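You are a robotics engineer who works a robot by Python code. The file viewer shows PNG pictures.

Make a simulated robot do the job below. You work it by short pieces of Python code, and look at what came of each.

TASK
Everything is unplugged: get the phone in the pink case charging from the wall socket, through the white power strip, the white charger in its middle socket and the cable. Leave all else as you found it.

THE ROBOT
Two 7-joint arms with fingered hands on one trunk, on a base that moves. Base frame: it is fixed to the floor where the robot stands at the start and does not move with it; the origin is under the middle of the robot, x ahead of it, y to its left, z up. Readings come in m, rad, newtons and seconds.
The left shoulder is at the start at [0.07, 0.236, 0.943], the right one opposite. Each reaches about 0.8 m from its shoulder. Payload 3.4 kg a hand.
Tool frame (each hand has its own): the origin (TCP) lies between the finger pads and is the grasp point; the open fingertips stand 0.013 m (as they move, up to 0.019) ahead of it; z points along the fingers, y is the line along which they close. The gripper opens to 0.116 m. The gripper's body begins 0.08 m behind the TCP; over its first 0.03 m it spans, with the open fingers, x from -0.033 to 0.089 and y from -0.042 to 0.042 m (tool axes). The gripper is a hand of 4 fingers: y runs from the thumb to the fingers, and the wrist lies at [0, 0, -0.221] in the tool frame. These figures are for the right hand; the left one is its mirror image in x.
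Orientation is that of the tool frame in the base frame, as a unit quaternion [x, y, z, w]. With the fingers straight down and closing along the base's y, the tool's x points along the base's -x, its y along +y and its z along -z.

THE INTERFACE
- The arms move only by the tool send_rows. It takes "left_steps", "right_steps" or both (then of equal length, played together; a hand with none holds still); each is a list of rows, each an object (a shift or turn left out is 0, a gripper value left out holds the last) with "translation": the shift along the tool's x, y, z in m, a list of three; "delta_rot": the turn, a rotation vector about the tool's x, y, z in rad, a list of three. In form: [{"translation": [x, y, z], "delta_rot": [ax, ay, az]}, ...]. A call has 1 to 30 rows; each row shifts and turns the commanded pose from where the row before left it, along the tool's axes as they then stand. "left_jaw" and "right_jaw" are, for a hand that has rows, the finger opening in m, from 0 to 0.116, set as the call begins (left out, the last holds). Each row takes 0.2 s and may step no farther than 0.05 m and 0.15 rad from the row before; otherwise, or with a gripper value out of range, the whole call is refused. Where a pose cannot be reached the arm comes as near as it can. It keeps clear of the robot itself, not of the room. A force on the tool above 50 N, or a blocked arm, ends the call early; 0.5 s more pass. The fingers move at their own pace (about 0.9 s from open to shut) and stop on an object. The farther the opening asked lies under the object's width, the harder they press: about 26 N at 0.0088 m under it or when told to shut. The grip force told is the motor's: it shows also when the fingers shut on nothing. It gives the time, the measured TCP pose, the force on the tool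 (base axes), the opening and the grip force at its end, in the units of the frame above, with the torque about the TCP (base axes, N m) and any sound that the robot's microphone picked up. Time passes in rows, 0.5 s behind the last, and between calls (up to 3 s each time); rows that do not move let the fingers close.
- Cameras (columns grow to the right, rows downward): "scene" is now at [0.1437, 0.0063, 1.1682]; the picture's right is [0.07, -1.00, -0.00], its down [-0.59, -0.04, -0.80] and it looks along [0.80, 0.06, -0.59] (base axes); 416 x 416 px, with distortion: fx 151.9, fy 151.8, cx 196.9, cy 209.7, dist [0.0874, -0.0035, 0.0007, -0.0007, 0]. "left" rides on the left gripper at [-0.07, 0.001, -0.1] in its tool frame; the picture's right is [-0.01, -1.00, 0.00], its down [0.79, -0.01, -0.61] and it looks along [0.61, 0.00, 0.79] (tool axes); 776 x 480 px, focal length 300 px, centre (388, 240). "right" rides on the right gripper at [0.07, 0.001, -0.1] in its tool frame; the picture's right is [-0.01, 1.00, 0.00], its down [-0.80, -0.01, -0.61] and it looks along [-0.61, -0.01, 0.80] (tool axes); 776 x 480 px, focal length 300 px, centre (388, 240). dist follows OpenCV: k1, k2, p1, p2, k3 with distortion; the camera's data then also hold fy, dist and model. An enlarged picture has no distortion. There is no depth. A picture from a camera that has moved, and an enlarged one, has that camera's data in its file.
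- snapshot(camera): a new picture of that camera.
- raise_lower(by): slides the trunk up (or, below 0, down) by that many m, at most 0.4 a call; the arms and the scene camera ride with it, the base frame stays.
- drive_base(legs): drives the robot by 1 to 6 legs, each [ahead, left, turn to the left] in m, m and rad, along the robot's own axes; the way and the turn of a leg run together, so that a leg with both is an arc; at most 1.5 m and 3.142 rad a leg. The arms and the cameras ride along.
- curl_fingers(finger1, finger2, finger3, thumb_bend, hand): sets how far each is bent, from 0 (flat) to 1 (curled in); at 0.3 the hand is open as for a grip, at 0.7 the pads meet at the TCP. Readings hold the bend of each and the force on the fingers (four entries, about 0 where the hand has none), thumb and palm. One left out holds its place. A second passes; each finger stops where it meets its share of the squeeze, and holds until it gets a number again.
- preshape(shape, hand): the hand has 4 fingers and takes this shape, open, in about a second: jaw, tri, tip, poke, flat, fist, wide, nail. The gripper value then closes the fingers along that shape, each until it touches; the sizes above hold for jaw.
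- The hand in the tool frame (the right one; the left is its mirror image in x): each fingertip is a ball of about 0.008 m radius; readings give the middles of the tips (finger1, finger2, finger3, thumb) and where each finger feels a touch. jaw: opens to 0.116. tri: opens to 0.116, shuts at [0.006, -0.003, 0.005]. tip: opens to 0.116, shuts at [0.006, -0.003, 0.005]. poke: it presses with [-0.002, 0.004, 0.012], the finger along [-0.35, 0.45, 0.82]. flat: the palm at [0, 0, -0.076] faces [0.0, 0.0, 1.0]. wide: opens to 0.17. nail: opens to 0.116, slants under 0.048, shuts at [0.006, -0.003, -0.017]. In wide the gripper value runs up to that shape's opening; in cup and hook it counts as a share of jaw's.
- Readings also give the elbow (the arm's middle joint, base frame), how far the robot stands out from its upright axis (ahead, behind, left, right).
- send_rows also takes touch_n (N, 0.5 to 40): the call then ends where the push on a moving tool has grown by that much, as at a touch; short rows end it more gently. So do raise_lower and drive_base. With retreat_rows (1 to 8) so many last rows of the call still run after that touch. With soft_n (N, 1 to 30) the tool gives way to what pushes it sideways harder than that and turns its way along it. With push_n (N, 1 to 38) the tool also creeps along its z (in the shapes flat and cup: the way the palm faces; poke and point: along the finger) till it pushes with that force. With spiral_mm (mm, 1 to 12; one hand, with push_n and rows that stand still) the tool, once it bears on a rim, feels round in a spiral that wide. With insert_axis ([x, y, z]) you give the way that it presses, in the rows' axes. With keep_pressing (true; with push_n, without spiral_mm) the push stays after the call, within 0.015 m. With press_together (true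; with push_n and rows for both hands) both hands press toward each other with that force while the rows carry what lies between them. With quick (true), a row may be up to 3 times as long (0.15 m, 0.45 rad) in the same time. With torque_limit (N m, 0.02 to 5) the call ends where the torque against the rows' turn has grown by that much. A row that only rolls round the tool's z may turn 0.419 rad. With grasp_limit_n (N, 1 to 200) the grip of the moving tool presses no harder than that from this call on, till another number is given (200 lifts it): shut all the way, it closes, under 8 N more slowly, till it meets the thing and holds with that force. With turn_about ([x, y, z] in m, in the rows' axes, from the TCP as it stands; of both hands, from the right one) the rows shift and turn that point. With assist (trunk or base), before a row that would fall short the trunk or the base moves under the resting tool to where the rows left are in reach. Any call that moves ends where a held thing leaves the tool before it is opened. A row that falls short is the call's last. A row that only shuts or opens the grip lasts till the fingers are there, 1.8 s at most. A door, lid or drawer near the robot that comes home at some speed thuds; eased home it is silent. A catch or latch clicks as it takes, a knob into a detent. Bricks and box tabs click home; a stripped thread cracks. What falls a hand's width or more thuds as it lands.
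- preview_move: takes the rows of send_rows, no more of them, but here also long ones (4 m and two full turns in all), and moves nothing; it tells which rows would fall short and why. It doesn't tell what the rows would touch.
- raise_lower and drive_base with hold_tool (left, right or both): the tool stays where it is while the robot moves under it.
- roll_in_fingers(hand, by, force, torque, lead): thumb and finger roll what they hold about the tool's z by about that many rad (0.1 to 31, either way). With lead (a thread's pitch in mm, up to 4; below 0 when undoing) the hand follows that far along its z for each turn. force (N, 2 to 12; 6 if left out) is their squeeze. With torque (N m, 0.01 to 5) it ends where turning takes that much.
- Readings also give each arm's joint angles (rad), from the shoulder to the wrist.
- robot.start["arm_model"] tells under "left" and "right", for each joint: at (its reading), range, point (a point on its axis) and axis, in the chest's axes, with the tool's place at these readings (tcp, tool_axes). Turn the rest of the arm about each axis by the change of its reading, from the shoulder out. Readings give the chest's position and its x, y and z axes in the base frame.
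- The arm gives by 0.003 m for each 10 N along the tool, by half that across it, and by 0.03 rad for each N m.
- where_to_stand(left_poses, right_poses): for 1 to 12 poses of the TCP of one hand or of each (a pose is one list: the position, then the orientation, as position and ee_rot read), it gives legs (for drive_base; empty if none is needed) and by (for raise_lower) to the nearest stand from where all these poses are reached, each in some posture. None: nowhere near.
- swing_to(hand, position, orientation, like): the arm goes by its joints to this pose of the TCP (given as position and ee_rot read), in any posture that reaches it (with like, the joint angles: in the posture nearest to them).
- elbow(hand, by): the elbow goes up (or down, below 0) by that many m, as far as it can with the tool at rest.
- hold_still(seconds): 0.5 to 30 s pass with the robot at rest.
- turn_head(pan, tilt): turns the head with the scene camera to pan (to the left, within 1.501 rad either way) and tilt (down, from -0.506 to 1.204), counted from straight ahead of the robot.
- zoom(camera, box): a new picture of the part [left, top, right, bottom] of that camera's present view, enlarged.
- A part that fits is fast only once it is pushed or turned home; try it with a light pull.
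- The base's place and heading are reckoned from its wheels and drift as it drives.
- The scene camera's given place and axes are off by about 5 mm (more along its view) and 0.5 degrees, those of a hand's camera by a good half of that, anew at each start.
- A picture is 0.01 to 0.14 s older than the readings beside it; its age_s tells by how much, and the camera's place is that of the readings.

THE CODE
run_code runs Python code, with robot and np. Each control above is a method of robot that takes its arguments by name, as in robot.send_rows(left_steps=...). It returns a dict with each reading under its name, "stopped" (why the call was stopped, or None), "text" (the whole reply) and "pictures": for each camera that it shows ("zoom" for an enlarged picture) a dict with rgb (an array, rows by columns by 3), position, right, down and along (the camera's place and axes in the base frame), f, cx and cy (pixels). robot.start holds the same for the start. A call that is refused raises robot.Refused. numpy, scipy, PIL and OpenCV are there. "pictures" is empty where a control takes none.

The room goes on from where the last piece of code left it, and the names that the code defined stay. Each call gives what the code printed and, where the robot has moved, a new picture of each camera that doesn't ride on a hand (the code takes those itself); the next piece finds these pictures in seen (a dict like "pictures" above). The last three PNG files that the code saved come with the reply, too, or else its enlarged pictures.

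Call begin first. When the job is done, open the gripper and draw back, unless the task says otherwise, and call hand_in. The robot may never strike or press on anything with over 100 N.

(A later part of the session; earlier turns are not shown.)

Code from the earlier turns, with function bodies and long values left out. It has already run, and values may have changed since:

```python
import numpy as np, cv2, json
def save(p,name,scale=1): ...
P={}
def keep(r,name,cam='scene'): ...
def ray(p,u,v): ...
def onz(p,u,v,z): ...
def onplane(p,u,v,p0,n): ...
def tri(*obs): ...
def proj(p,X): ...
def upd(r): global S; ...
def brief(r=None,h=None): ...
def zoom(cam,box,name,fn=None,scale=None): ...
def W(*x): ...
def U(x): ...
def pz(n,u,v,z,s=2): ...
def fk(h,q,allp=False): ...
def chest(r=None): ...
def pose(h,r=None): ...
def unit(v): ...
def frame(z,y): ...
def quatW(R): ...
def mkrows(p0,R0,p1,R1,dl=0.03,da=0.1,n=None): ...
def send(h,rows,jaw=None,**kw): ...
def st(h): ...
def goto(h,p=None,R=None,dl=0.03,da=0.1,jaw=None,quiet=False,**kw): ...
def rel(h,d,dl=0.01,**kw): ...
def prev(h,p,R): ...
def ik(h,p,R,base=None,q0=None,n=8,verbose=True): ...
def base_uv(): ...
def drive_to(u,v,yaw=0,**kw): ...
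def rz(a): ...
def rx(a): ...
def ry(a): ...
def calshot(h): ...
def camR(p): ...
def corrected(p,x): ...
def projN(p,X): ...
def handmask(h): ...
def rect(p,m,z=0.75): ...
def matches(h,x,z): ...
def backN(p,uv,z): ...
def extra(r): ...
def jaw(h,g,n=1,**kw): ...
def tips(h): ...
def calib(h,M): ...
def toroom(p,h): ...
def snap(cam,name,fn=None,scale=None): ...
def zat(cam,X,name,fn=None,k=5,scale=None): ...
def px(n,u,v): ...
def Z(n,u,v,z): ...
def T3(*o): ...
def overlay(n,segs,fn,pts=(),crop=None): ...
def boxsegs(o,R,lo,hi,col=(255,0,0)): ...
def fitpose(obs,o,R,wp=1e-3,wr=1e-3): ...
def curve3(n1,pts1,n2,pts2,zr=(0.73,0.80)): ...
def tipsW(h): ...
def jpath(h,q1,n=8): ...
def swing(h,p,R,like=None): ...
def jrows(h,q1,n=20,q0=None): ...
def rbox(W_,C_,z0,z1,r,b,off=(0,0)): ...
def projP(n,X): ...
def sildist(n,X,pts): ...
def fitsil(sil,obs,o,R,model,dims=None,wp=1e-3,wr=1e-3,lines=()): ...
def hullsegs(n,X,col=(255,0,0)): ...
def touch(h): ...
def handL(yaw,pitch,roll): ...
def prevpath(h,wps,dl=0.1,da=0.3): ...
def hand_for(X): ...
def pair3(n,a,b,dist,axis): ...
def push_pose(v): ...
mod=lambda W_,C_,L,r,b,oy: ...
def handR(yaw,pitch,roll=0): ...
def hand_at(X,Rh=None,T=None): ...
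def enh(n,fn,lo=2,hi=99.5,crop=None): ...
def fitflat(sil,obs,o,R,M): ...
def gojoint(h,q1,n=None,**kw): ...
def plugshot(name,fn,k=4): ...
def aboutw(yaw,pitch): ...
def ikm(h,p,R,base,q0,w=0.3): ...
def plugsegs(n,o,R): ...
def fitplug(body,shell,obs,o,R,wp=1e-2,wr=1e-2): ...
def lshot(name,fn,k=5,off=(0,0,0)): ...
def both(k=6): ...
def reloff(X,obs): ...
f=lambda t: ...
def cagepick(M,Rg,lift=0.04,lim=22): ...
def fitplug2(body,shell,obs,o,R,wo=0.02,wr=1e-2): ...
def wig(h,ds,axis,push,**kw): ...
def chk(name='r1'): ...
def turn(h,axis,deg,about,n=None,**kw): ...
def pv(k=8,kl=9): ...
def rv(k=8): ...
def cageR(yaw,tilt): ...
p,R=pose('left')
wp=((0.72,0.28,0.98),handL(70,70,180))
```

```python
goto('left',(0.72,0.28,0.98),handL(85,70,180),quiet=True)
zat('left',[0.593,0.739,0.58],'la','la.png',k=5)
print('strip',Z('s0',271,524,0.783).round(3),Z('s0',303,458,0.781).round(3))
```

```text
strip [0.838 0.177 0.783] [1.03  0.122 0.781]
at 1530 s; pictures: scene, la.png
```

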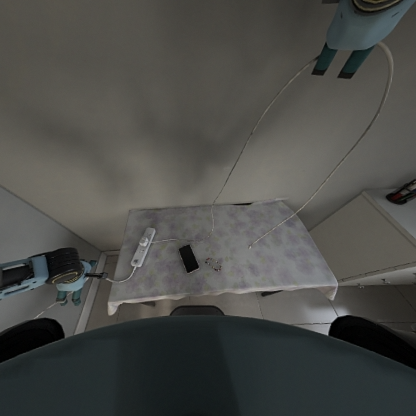

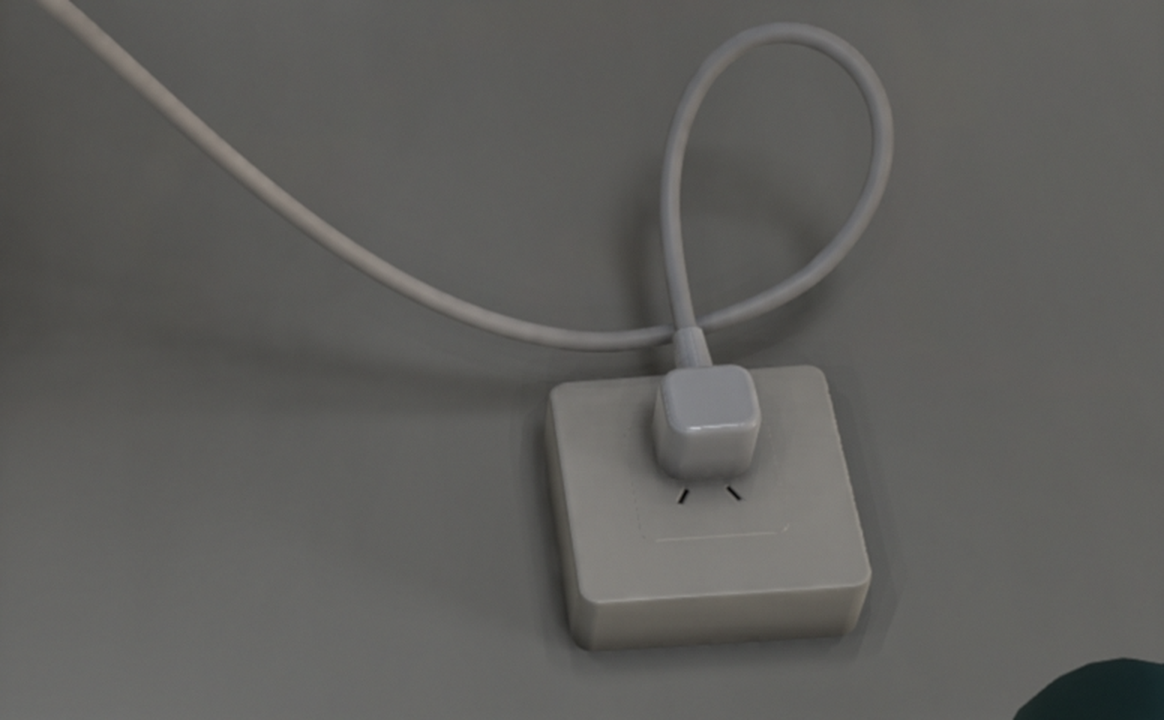

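```python
goto('left',(0.76,0.18,1.0),handL(0,75,180),quiet=True)
upd(robot.turn_head(pan=-0.35,tilt=0.95))
Rc=cageR(55,-68)
wps=[((1.0,-0.38,1.54),Rc),((1.0,-0.38,1.50),Rc),((0.94,-0.41,1.46),Rc)]
prevpath('right',wps)
goto('right',*wps[0],dl=0.005,quiet=True); upd(robot.hold_still(seconds=2))
zat('scene',[0.92,-0.42,0.78],'sa','sa.png',k=5)
goto('right',*wps[1],dl=0.005); 
zat('scene',[0.92,-0.42,0.78],'sb','sb.png',k=5)
```

```text
3 every row is in reach
right p [ 1.0004 -0.38    1.5006] z [ 0.758 -0.535 -0.373] y [-0.302  0.22  -0.928] F [0.1 0.4 1.2] T [0.01 0.   0.02] gap 0.0 gf 21.7 ff [0.1, 0.0, 0.0, 0.0, 0.0, 0.0] j [-0.641, 2.525, 1.101, 1.897, 1.117, -1.607, -1.468]
   err [0.0004 0.     0.0006] [ 0.003 -0.004 -0.006]
at 1547 s; pictures: scene, sa.png, sb.png
```

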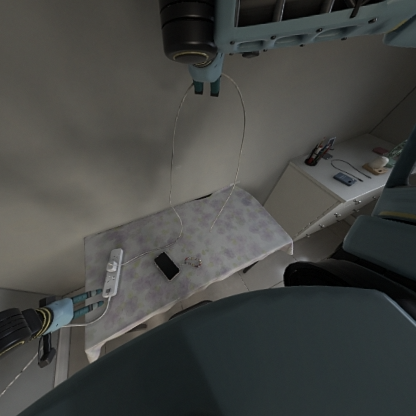

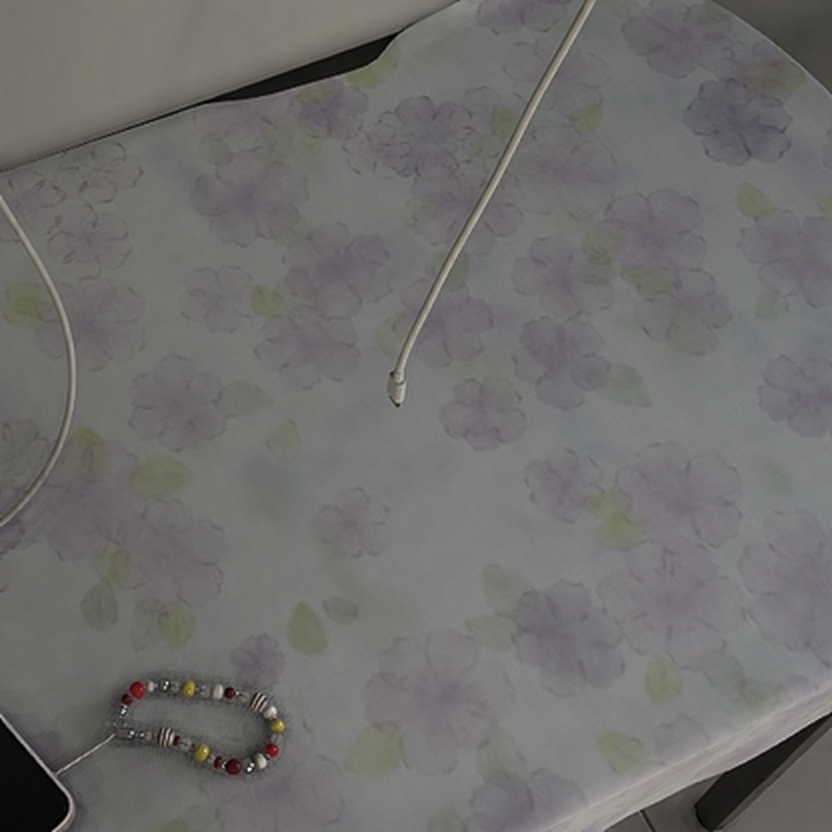

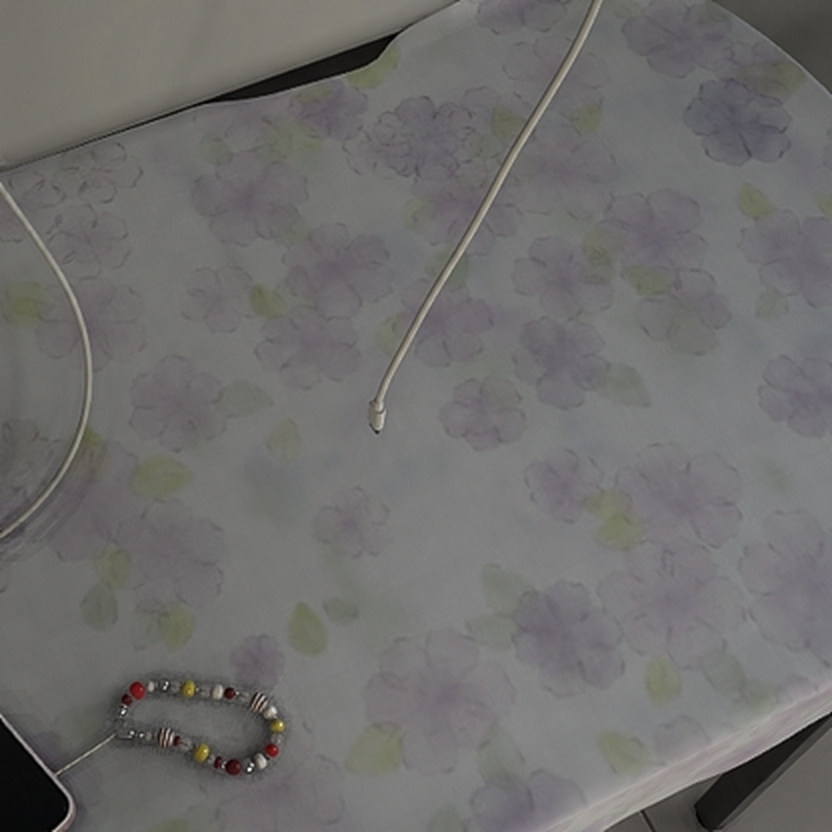

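```python
wp=((0.80,-0.08,0.92),handL(-65,65,180)); prevpath('left',[wp])
goto('left',*wp); upd(robot.hold_still(seconds=1))
zat('left',[0.92,-0.42,0.79],'la','la.png',k=3); zat('scene',[0.92,-0.42,0.78],'sb','sb.png',k=5)
```

```text
4 every row is in reach
left p [ 0.8022 -0.0821  0.9194] z [ 0.182 -0.379 -0.907] y [-0.904 -0.428 -0.003] F [-0.2  0.1  0.9] T [-0.    0.02 -0.02] gap 0.1095 gf 0.1 ff [0.0, 0.0, 0.0, 0.0, 0.1, 0.0] j [0.316, 0.723, -1.14, 1.92, 0.585, -0.963, -1.581]
   err [ 0.0022 -0.0021 -0.0006] [ 0.003 -0.002  0.006]
at 1554 s; pictures: scene, la.png, sb.png
```

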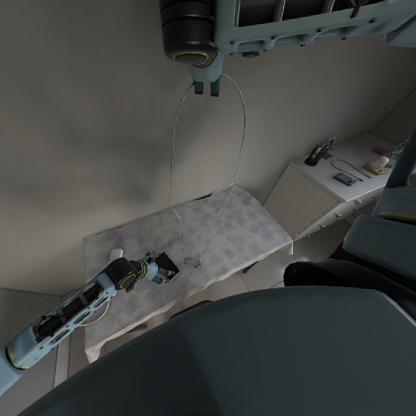

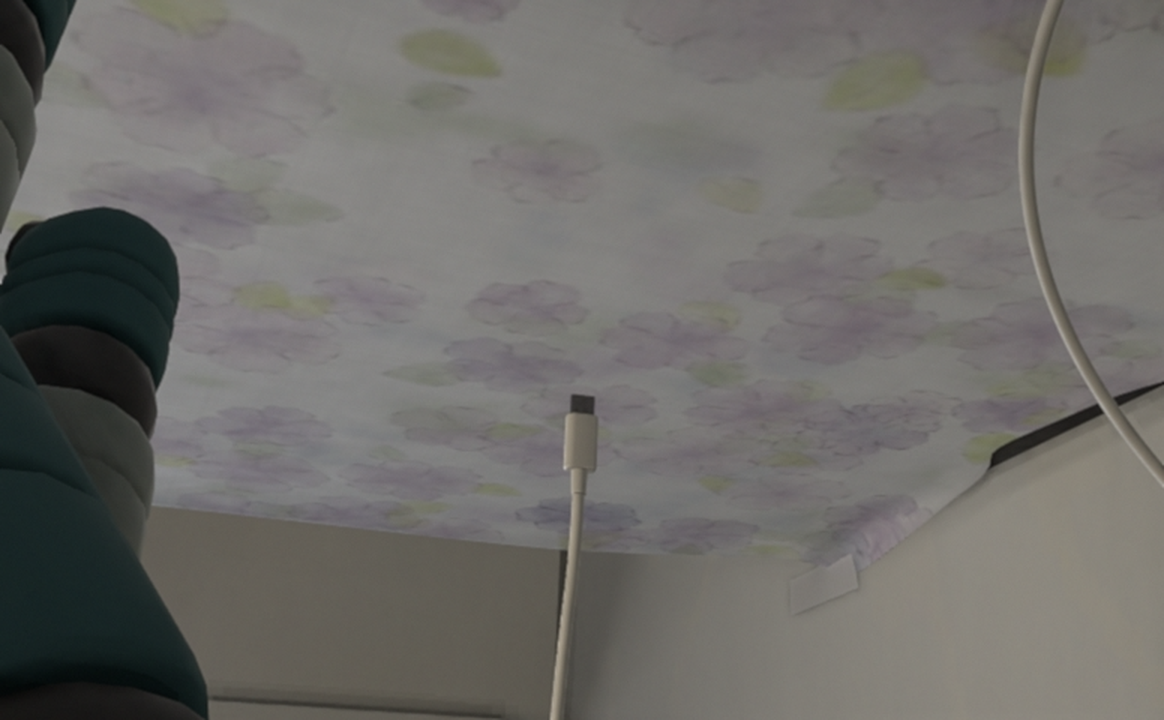

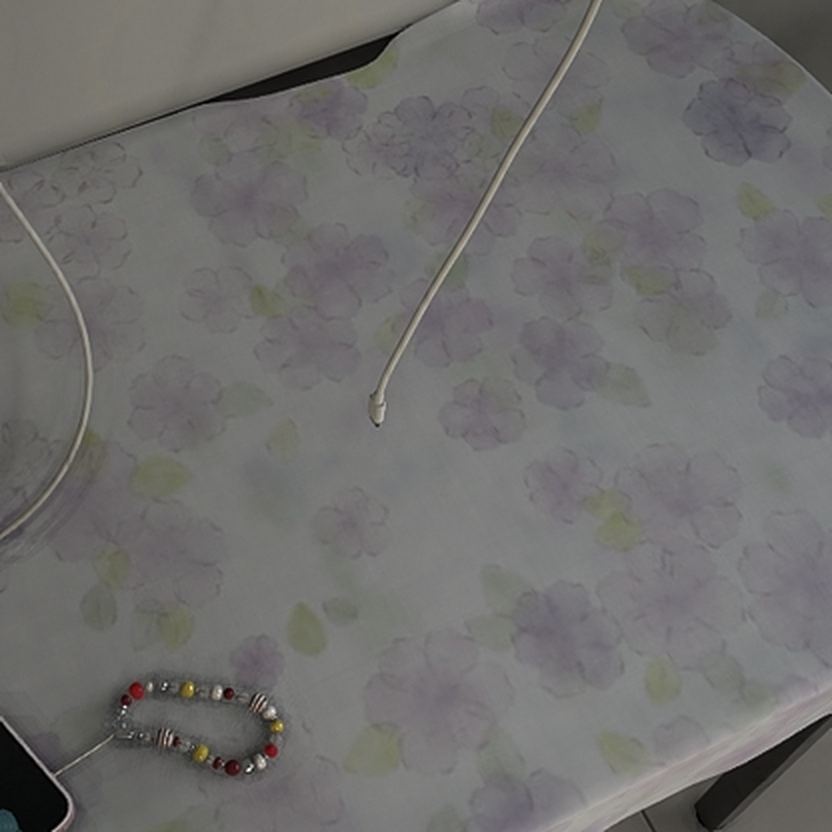

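```python
print(T3(('la',583,396),('sb',377,426)))
print(T3(('la',579,494),('sb',380,390)))
```

```text
(array([ 0.9084, -0.3865,  0.8181]), [0.0012, 0.0012])
(array([ 0.9109, -0.3881,  0.852 ]), [0.0032, 0.0032])
at 1554 s; pictures: none, as the robot has not moved
```

```python
wps=[((1.0,-0.38,1.434),Rc),((0.975,-0.389,1.427),Rc),((0.94,-0.402,1.395),Rc)]
prevpath('right',wps)
goto('right',*wps[0],dl=0.005,quiet=True); upd(robot.hold_still(seconds=1))
zat('left',[0.91,-0.39,0.77],'la','la.png',k=3)
goto('right',*wps[1],dl=0.003,quiet=True)
goto('right',*wps[2],dl=0.003)
zat('left',[0.91,-0.39,0.77],'lb','lb.png',k=3); zat('scene',[0.92,-0.36,0.76],'sb','sb.png',k=4)
```

```text
3 every row is in reach
right p [ 0.94   -0.4019  1.3942] z [ 0.763 -0.53  -0.371] y [-0.3    0.217 -0.929] F [-0.4  0.2 -0.2] T [-0.    0.01  0.  ] gap 0.0 gf 21.9 ff [0.0, 0.0, 0.0, 0.0, 0.0, 0.1] j [-0.679, 2.356, 0.962, 2.327, 0.949, -1.681, -1.173]
   err [-0.      0.0001 -0.0008] [ 0.003 -0.007  0.001]
at 1570 s; pictures: scene, la.png, lb.png, sb.png
```

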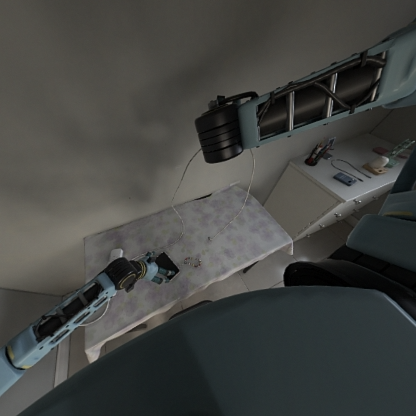

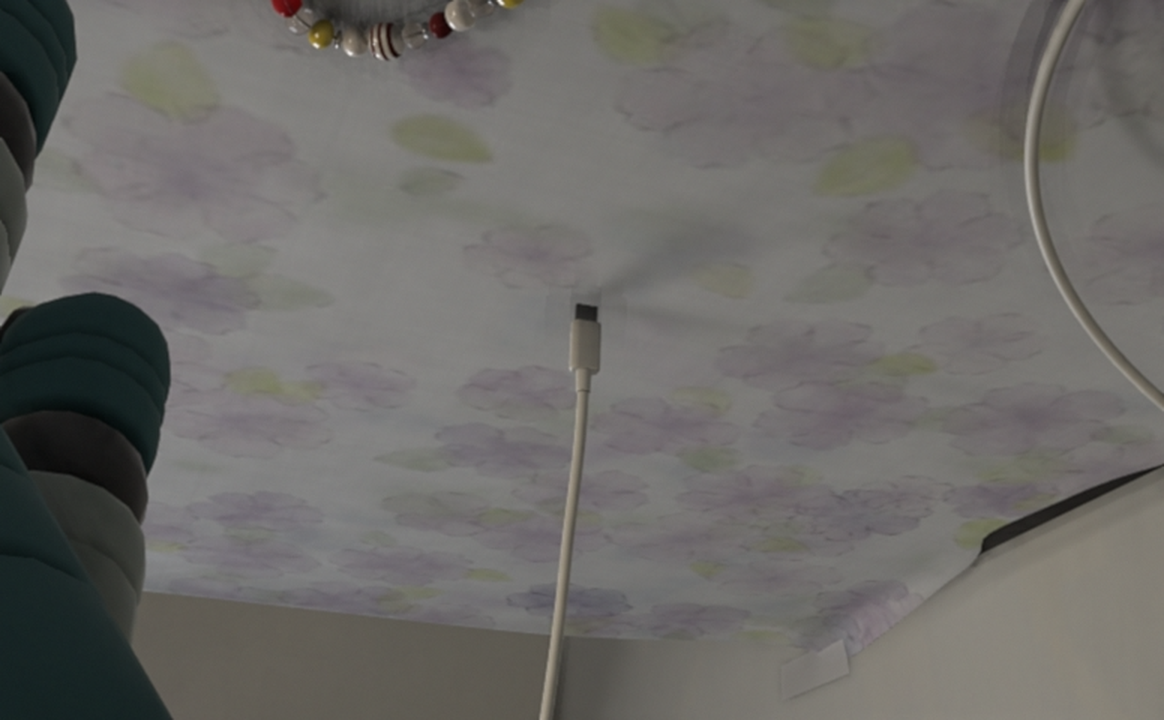

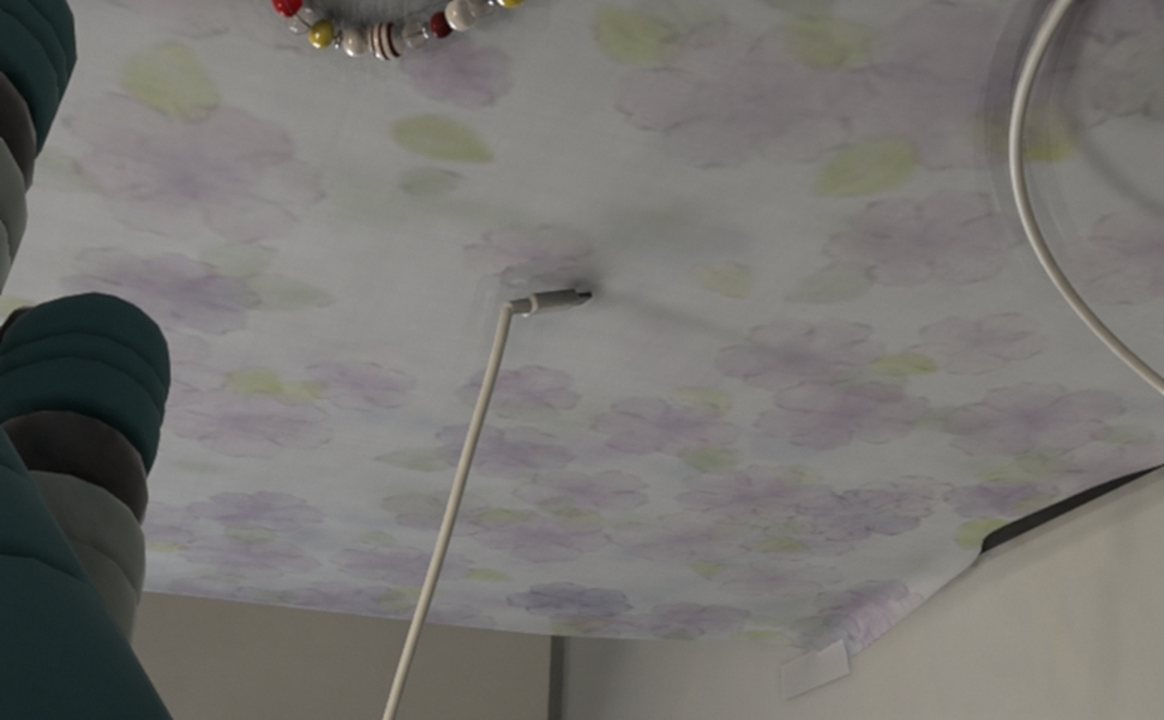

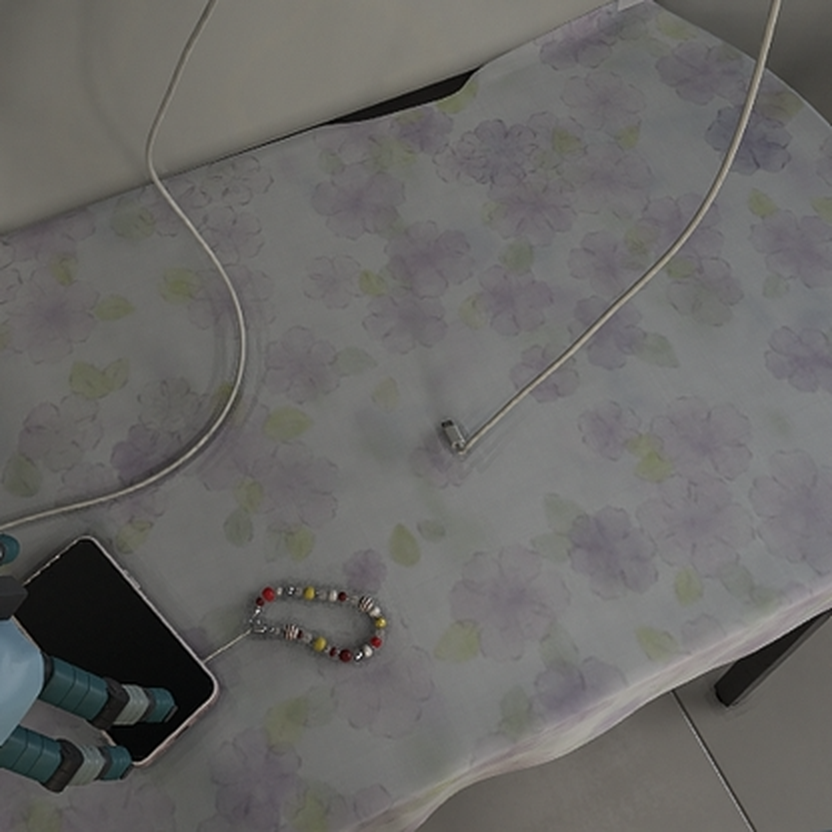

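```python
wps=[((0.945,-0.425,1.372),Rc),((0.955,-0.49,1.325),Rc),((0.97,-0.59,1.235),cageR(45,-55))]
prevpath('right',wps)
goto('right',*wps[0],dl=0.003,quiet=True); goto('right',*wps[1],dl=0.004,quiet=True)
zat('left',[0.91,-0.39,0.77],'la','la.png',k=3)
goto('right',*wps[2],dl=0.005,da=0.02)
zat('left',[0.91,-0.39,0.77],'lb','lb.png',k=3); zat('scene',[0.95,-0.4,0.76],'sb','sb.png',k=2.5)
```

```text
4 every row is in reach
right p [ 0.9721 -0.5901  1.2353] z [ 0.584 -0.577 -0.571] y [-0.398  0.409 -0.821] F [-0.1  0.2 -0.7] T [-0.02  0.01  0.  ] gap 0.0 gf 22.5 ff [0.0, 0.0, 0.0, 0.1, 0.1, 0.0] j [-0.843, 1.965, 0.6, 2.053, 0.658, -1.279, -1.314]
   err [ 0.0021 -0.0001  0.0003] [ 0.003 -0.009 -0.   ]
at 1588 s; pictures: scene, la.png, lb.png, sb.png
```

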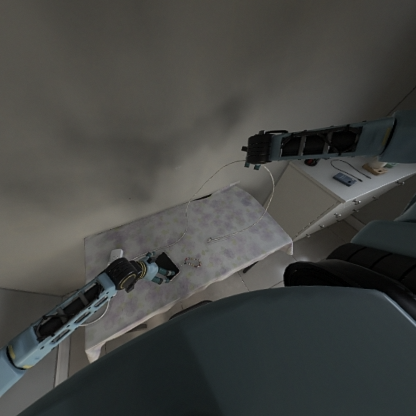

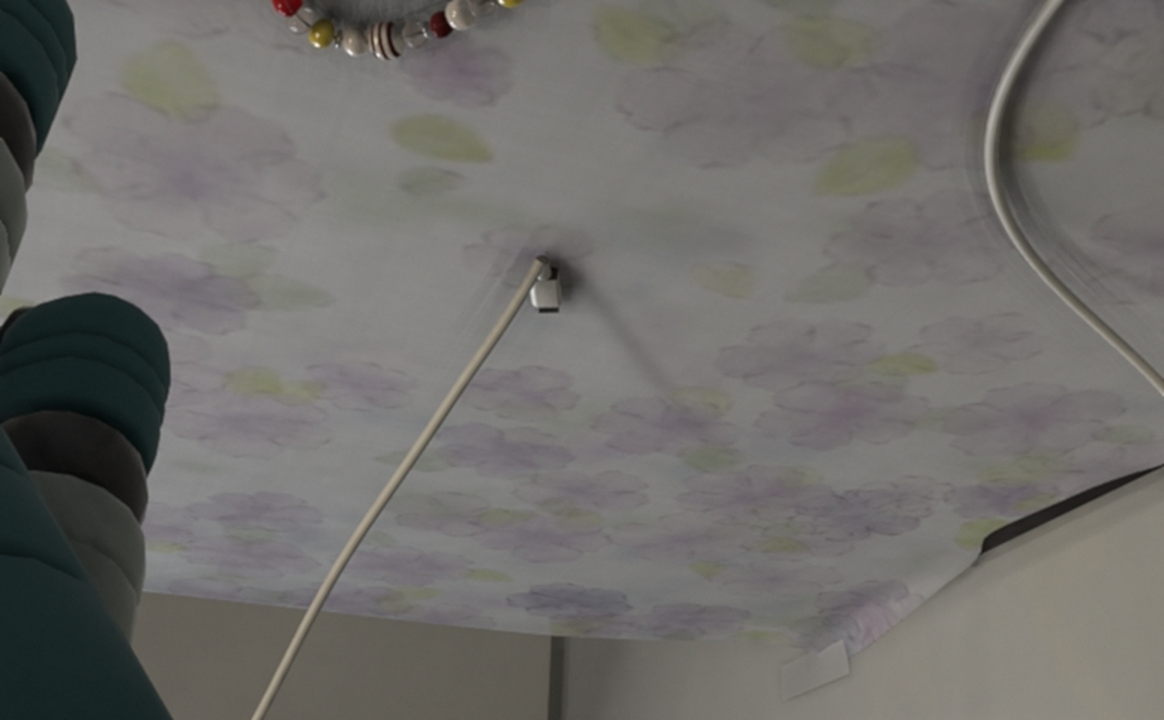

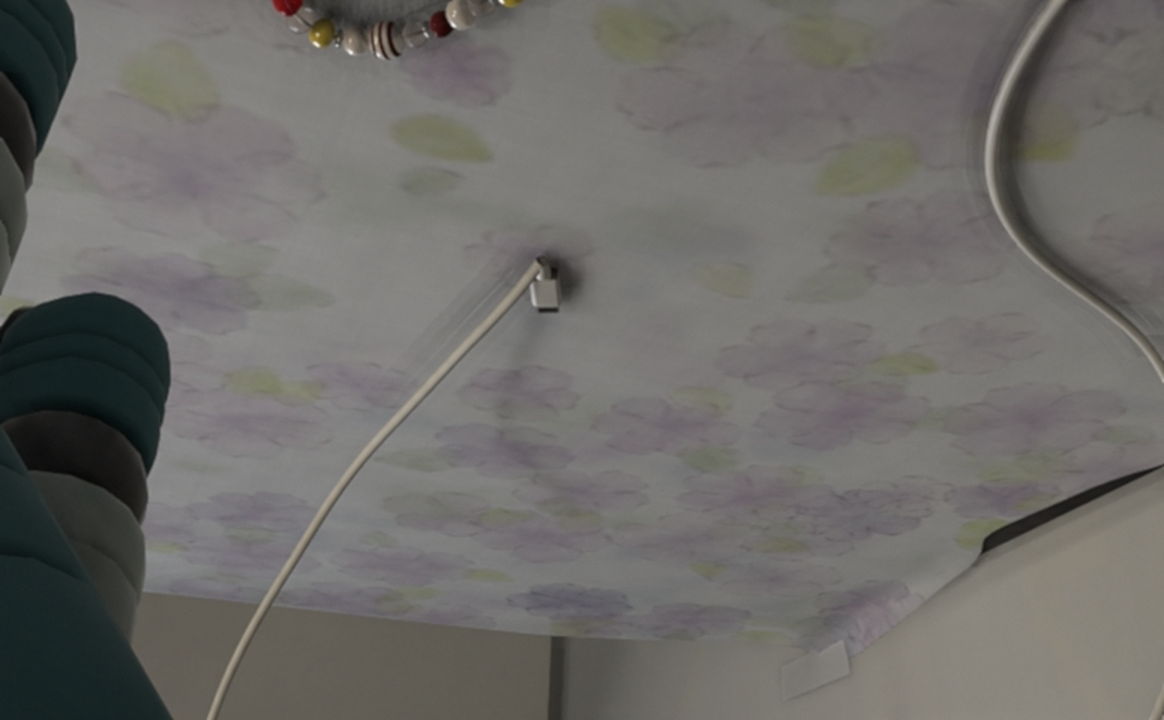

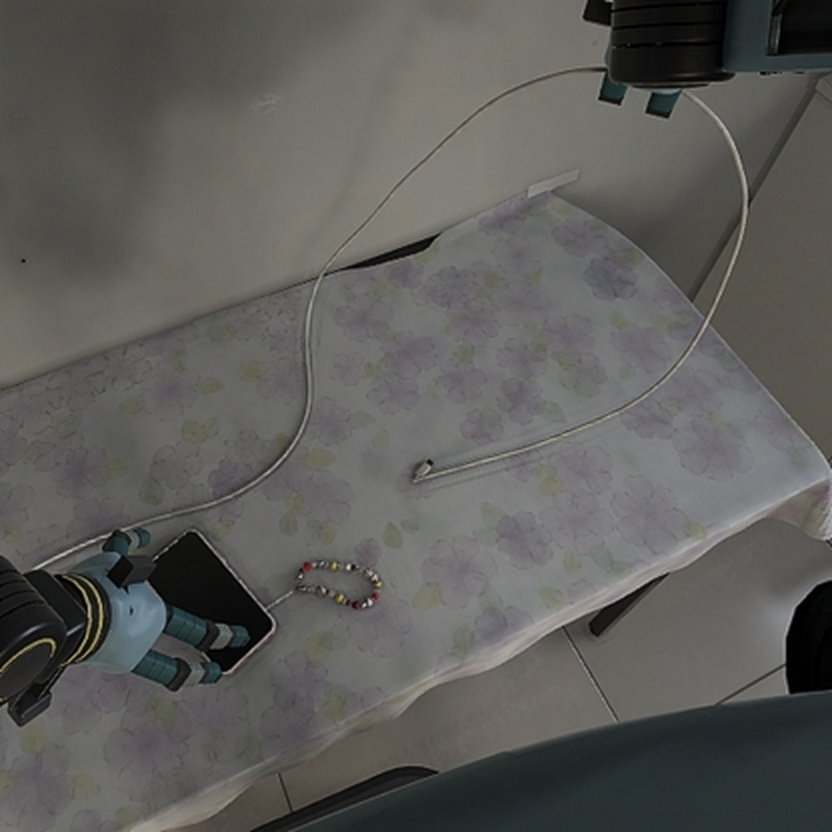

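```python
from PIL import Image
def strip_imgs(names,fn,crop=None):
    ims=[]
    for n in names:
        im=Image.fromarray(P[n]['rgb'])
        if crop: im=im.crop(crop)
        ims.append(im)
    w=sum(i.width for i in ims); h=max(i.height for i in ims); o=Image.new('RGB',(w,h)); x=0
    for i in ims: o.paste(i,(x,0)); x+=i.width
    o.save(fn)
names=[]
for k in range(3):
    rel('right',(0.008,-0.03,0),dl=0.003)
    zat('scene',[0.89,-0.39,0.76],'t%d'%k,None,k=8); names.append('t%d'%k)
strip_imgs(names,'t.png')
```

```text
right p [ 0.9792 -0.6192  1.2368] z [ 0.584 -0.577 -0.571] y [-0.398  0.409 -0.821] F [-0.3  0.4 -0.1] T [-0.04 -0.05  0.  ] gap 0.0 gf 22.0 ff [0.0, 0.0, 0.0, 0.1, 0.1, 0.0] j [-0.82, 1.925, 0.574, 1.984, 0.651, -1.206, -1.384]
right p [ 0.988  -0.6487  1.2348] z [ 0.586 -0.574 -0.572] y [-0.401  0.408 -0.82 ] F [ 0.3 -0.  -0.9] T [-0.    0.01  0.01] gap 0.0 gf 21.7 ff [0.1, 0.1, 0.1, 0.0, 0.0, 0.1] j [-0.81, 1.901, 0.553, 1.899, 0.656, -1.122, -1.449]
right p [ 0.9965 -0.6785  1.2349] z [ 0.583 -0.577 -0.573] y [-0.401  0.408 -0.82 ] F [ 0.6 -0.6 -0.2] T [-0.02 -0.04  0.01] gap 0.0 gf 21.7 ff [0.0, 0.0, 0.0, 0.0, 0.0, 0.0] j [-0.806, 1.89, 0.546, 1.805, 0.679, -1.044, -1.518]
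at 1599 s; pictures: scene, t.png
```

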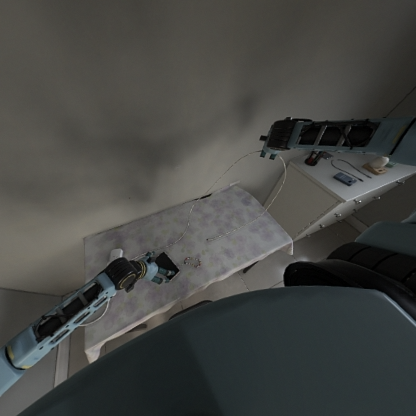

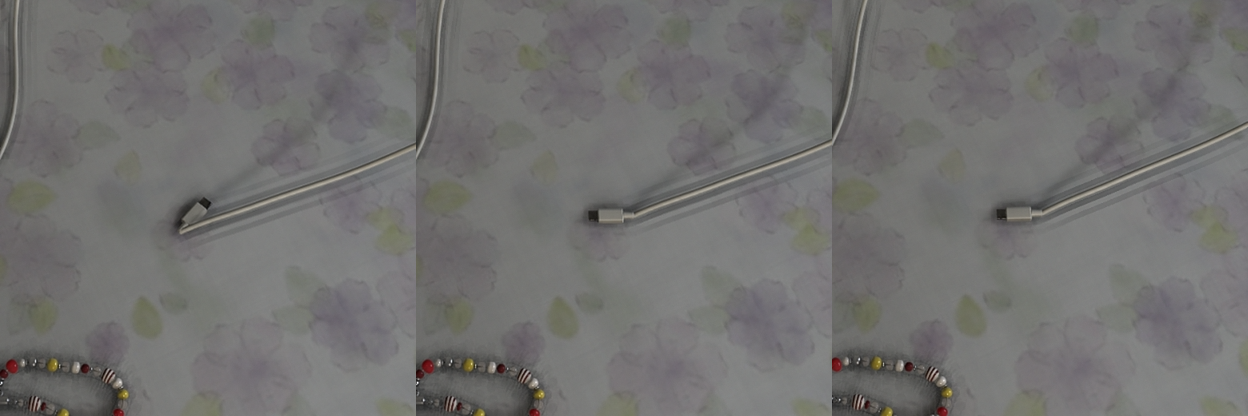

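```python
B=(0.48,-0.28,-0.051,1.2)
for p,yw in (((0.895,-0.365,0.7425),70),((0.915,-0.39,0.7425),10),((0.88,-0.40,0.7425),10),((0.76,-0.14,0.76),20)):
    print(p,yw); ik('left',p,handL(yw,90,180),base=B,n=5)
print('right'); ik('right',*pose('right'),base=B,n=3)
goto('left',(0.76,-0.04,1.09),handL(0,80,180))
```

```text
(0.895, -0.365, 0.7425) 70
  margin 0.38 [ 0.97 -0.02 -1.57  1.12  1.02 -1.34  0.91] elbow [ 0.78 -0.09  1.05]
(0.915, -0.39, 0.7425) 10
  margin 0.23 [ 0.98 -0.17 -1.53  0.87  1.03 -1.32 -0.24] elbow [ 0.78 -0.13  1.05]
(0.88, -0.4, 0.7425) 10
  margin 0.26 [ 0.95 -0.15 -1.56  1.02  0.99 -1.35 -0.12] elbow [ 0.77 -0.13  1.05]
(0.76, -0.14, 0.76) 20
  margin 0.30 [ 0.7   0.92 -1.52  2.21  0.76 -1.38  0.18] elbow [0.69 0.15 1.06]
  margin 0.06 [ 0.    0.7  -0.79  2.21 -2.66  1.66  2.94] elbow [0.59 0.11 0.98]
right
  margin 0.33 [-0.42  2.24  0.72  1.95  1.24 -1.46 -1.58] elbow [ 0.62 -0.73  1.36]
  margin 0.27 [ 2.2   1.08 -1.78  1.95 -2.14  1.73  1.43] elbow [ 0.65 -0.75  1.29]
left p [ 0.7576 -0.038   1.0905] z [ 0.172 -0.002 -0.985] y [-0.001 -1.     0.001] F [-0.7 -0.3  0. ] T [-0.01  0.01  0.02] gap 0.1095 gf 0.1 ff [0.0, 0.0, 0.0, 0.0, 0.1, 0.1] j [0.372, 0.583, -0.93, 2.438, 0.553, -2.009, -0.309]
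   err [-0.0024  0.002   0.0005] [-0.001  0.001 -0.001]
at 1604 s; pictures: scene
```

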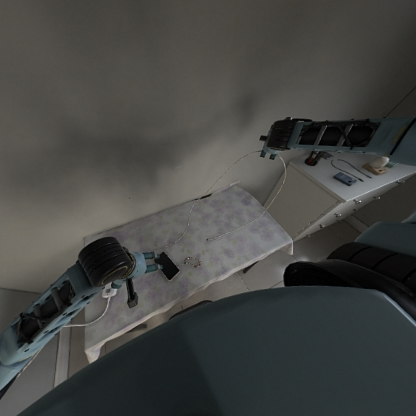

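```python
r=drive_to(0.47,-0.31,-0.051,hold_tool='right'); st('right')
r=upd(robot.raise_lower(by=-0.2,hold_tool='right')); extra(r); st('right'); st('left'); print(base_uv())
upd(robot.turn_head(pan=0,tilt=0.9)); snap('scene','s0','s0.png'); zat('scene',[0.89,-0.39,0.76],'sa','sa.png',k=6)
```

```text
base [ 0.4761 -0.3079 -0.045   1.4024]
right p [ 0.9955 -0.6776  1.2353] z [ 0.584 -0.576 -0.572] y [-0.403  0.405 -0.82 ] F [-0.7  0.2 -0.3] T [-0.01  0.01 -0.01] gap 0.0 gf 22.2 ff [0.0, 0.1, 0.1, 0.0, 0.0, 0.0] j [-0.929, 2.243, 0.705, 2.11, 0.792, -1.429, -1.086]
right p [ 0.9958 -0.6791  1.2364] z [ 0.584 -0.576 -0.572] y [-0.403  0.405 -0.82 ] F [ 0.5  0.7 -0.8] T [ 0.   -0.02  0.02] gap 0.0 gf 21.4 ff [0.1, 0.0, 0.0, 0.1, 0.0, 0.0] j [-0.567, 2.232, 0.915, 1.965, 1.194, -1.574, -1.541]
left p [ 0.7816 -0.2163  0.8898] z [ 0.17   0.    -0.985] y [-0.001 -1.    -0.   ] F [-0.6  0.2  0.6] T [-0.02 -0.   -0.02] gap 0.1095 gf 0.0 ff [0.1, 0.0, 0.1, 0.0, 0.0, 0.0] j [0.374, 0.579, -0.934, 2.431, 0.552, -2.005, -0.311]
[ 0.4761 -0.3078 -0.045   1.2045]
at 1617 s; pictures: scene, s0.png, sa.png
```

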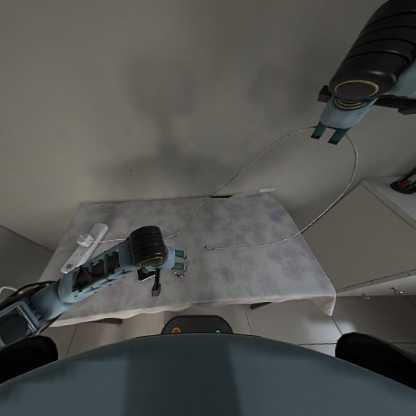

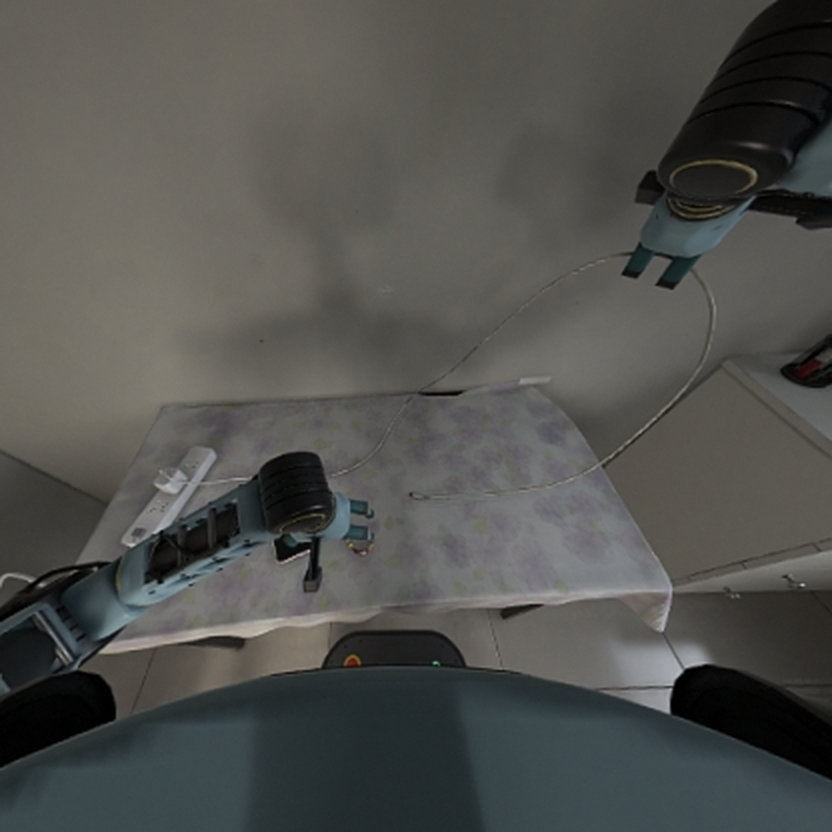

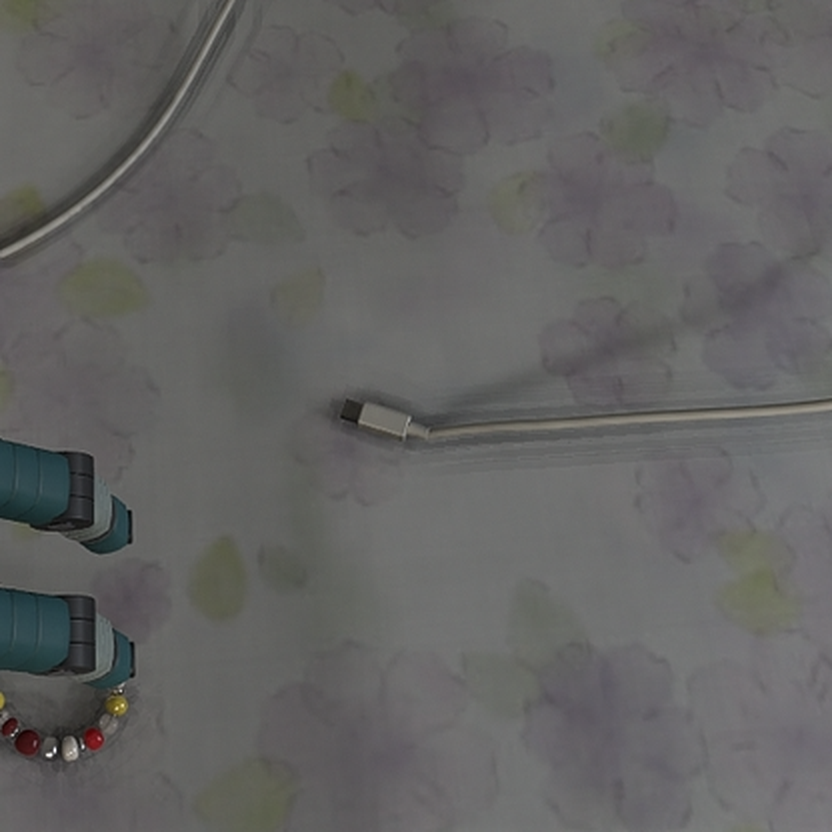

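```python
tip=Z('sa',343,408,0.754); bj=Z('sa',429,434,0.754); d=unit(tip-bj); yw=np.degrees(np.arctan2(d[1],d[0])); print(tip,bj,yw,np.linalg.norm(tip-bj))
r=upd(robot.preshape(shape='nail',hand='left'))
pin=tip-d*0.014
Rg=handL(yw,90,180); print(Rg[:,0])
T=pin+d*0.019
prevpath('left',[((T[0],T[1],0.80),Rg)])
goto('left',(T[0]-0.03,T[1]+0.02,0.86),Rg,jaw=0.024,quiet=True)
goto('left',(T[0],T[1],0.785),Rg,dl=0.015)
p,R=pose('left'); zat('left',pin,'la','la.png',k=2.5)
```

```text
[ 0.9002 -0.3626  0.754 ] [ 0.8882 -0.3945  0.754 ] 69.47395692085304 0.0341246390354141
[0.3506 0.9365 0.    ]
5 every row is in reach
left p [ 0.9023 -0.3583  0.786 ] z [-0.001  0.002 -1.   ] y [ 0.936 -0.352 -0.002] F [-0.1 -0.5  0.2] T [-0.02 -0.02  0.  ] gap 0.0235 gf 0.0 ff [0.0, 0.1, 0.0, 0.1, 0.0, 0.0] j [0.803, 0.079, -1.216, 1.335, 0.766, -1.602, 0.784]
   err [ 0.0003 -0.0004  0.001 ] [ 0.002  0.001 -0.001]
at 1626 s; pictures: scene, la.png
```

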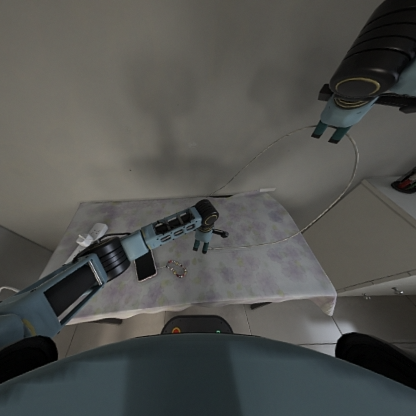

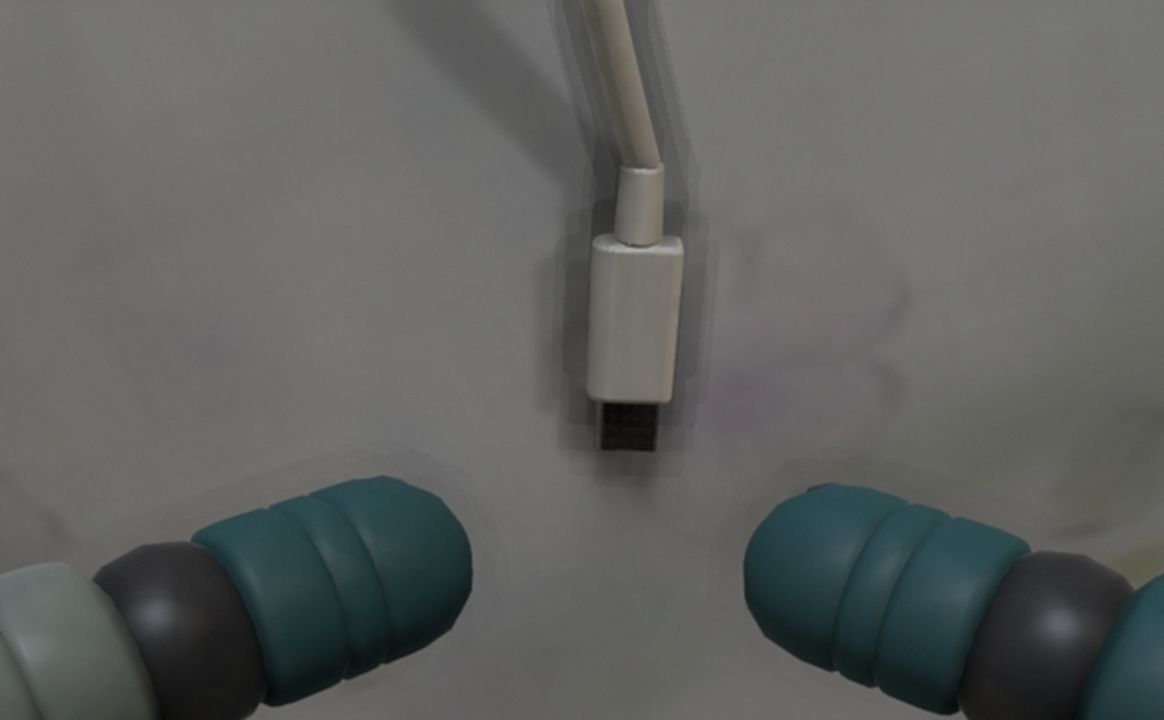

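```python
tip=Z('la',628,449,0.7550); bj=Z('la',641,166,0.7555); d=unit((tip-bj)*[1,1,0]); yw=np.degrees(np.arctan2(d[1],d[0])); print(tip,bj,yw,np.linalg.norm(tip-bj))
p,R=pose('left'); fm=Z('la',608,570,p[2]+0.017); print('finger mid in tool',R.T@(fm-p))
pin=tip-d*0.014; T=pin+d*0.019; Rg=handL(yw,90,180)
goto('left',(T[0],T[1],0.76),Rg,dl=0.008,jaw=0.018,quiet=True)
goto('left',(T[0],T[1],0.748),Rg,dl=0.004,quiet=True,touch_n=3)
r=rel('left',(0,0,-0.009),dl=0.002,touch_n=2.5)
p,R=pose('left'); zat('left',p+R@[-0.019,0,-0.011],'la','la.png',k=2.5)
```

```text
[ 0.8935 -0.3632  0.755 ] [ 0.8818 -0.394   0.7555] 69.15258158362809 0.032879107625418645
finger mid in tool [-0.0189 -0.0024 -0.017 ]
left p [ 0.8952 -0.3594  0.7429] z [-0.005 -0.004 -1.   ] y [ 0.935 -0.356 -0.003] F [-0.1 -0.   2.1] T [-0.03  0.    0.  ] gap 0.0183 gf 0.1 ff [0.0, 0.1, 0.0, 0.1, 0.0, 0.0] j [0.749, 0.059, -1.25, 1.239, 0.726, -1.492, 0.747]
at 1632 s; pictures: scene, la.png
```

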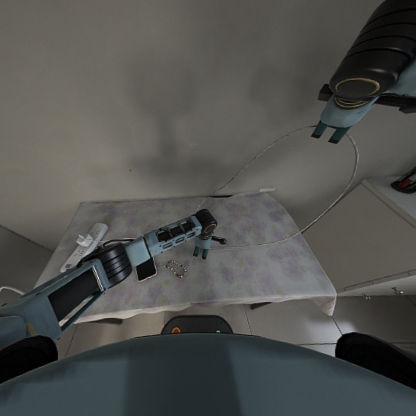

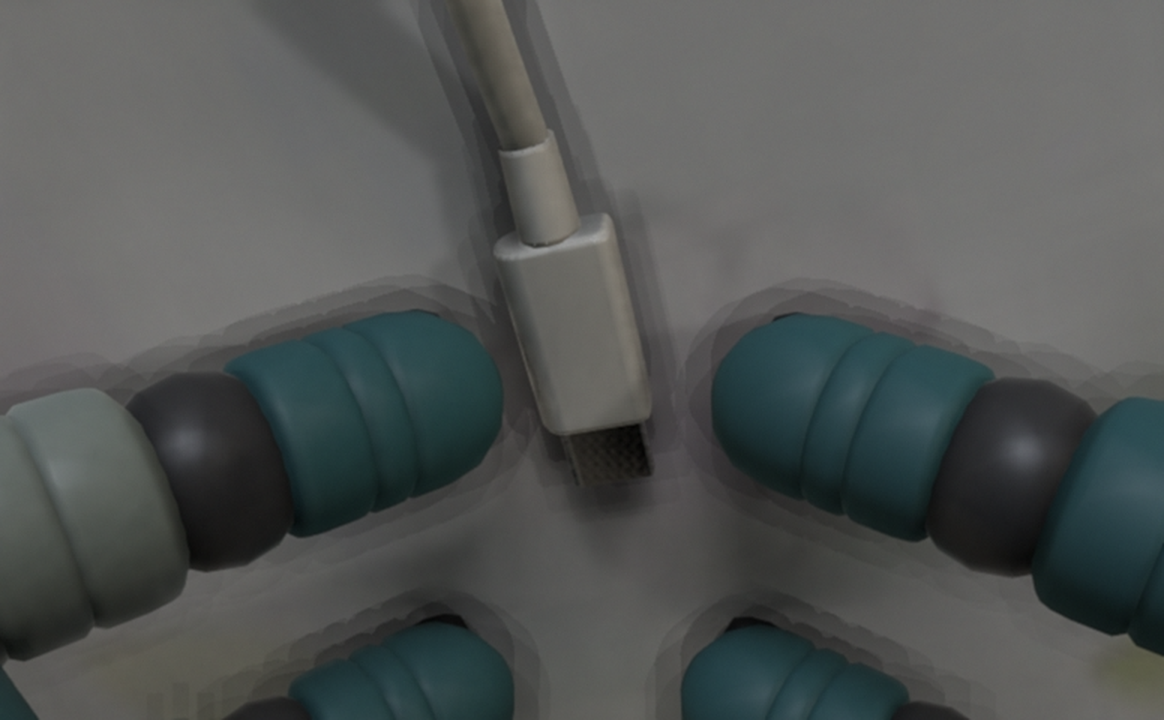

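```python
tip=Z('la',616,480,0.7550); bj=Z('la',527,146,0.7555); d=unit((tip-bj)*[1,1,0]); yw=np.degrees(np.arctan2(d[1],d[0])); print(tip,bj,yw)
r=send('left',[{}]*3,push_n=2)
r=send('left',[{}]*10,0.0,grasp_limit_n=5,push_n=2); st('left'); touch('left')
rel('left',(0,0,0.003),dl=0.002)
turn('left',(0,0,1),-57,(-0.039,-0.0024,-0.011),n=20)
p,R=pose('left'); zat('left',p+R@[-0.019,0,-0.011],'la','la.png',k=2)
```

```text
[ 0.8898 -0.3648  0.755 ] [ 0.8859 -0.3969  0.7555] 83.04951961222218
left p [ 0.8963 -0.3576  0.7433] z [ 0.004 -0.007 -1.   ] y [ 0.934 -0.357  0.006] F [0.7 0.1 1.5] T [-0.06  0.04  0.  ] gap 0.0002 gf 5.6 ff [2.8, 0.1, 0.0, 0.0, 2.5, 0.0] j [0.749, 0.065, -1.25, 1.251, 0.721, -1.494, 0.754]
['left_touch: [[-0.0216, 0.0044, -0.0106], -, -, [-0.0202, -0.0058, -0.0099]]']
left p [ 0.8952 -0.3584  0.7456] z [ 0.004 -0.007 -1.   ] y [ 0.934 -0.357  0.006] F [0.7 0.5 0.2] T [-0.01 -0.    0.04] gap 0.0002 gf 4.6 ff [1.7, 0.1, 0.0, 0.0, 1.6, 0.0] j [0.75, 0.065, -1.248, 1.258, 0.721, -1.501, 0.757]
left p [ 0.9185 -0.3889  0.7448] z [-0.007 -0.004 -1.   ] y [ 0.207 -0.978  0.002] F [-0.2  0.5  0.2] T [-0.02 -0.01 -0.01] gap 0.0001 gf 5.2 ff [1.6, 0.0, 0.1, 0.1, 1.5, 0.0] j [0.892, -0.08, -1.363, 0.984, 0.874, -1.398, -0.271]
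at 1643 s; pictures: scene, la.png
```

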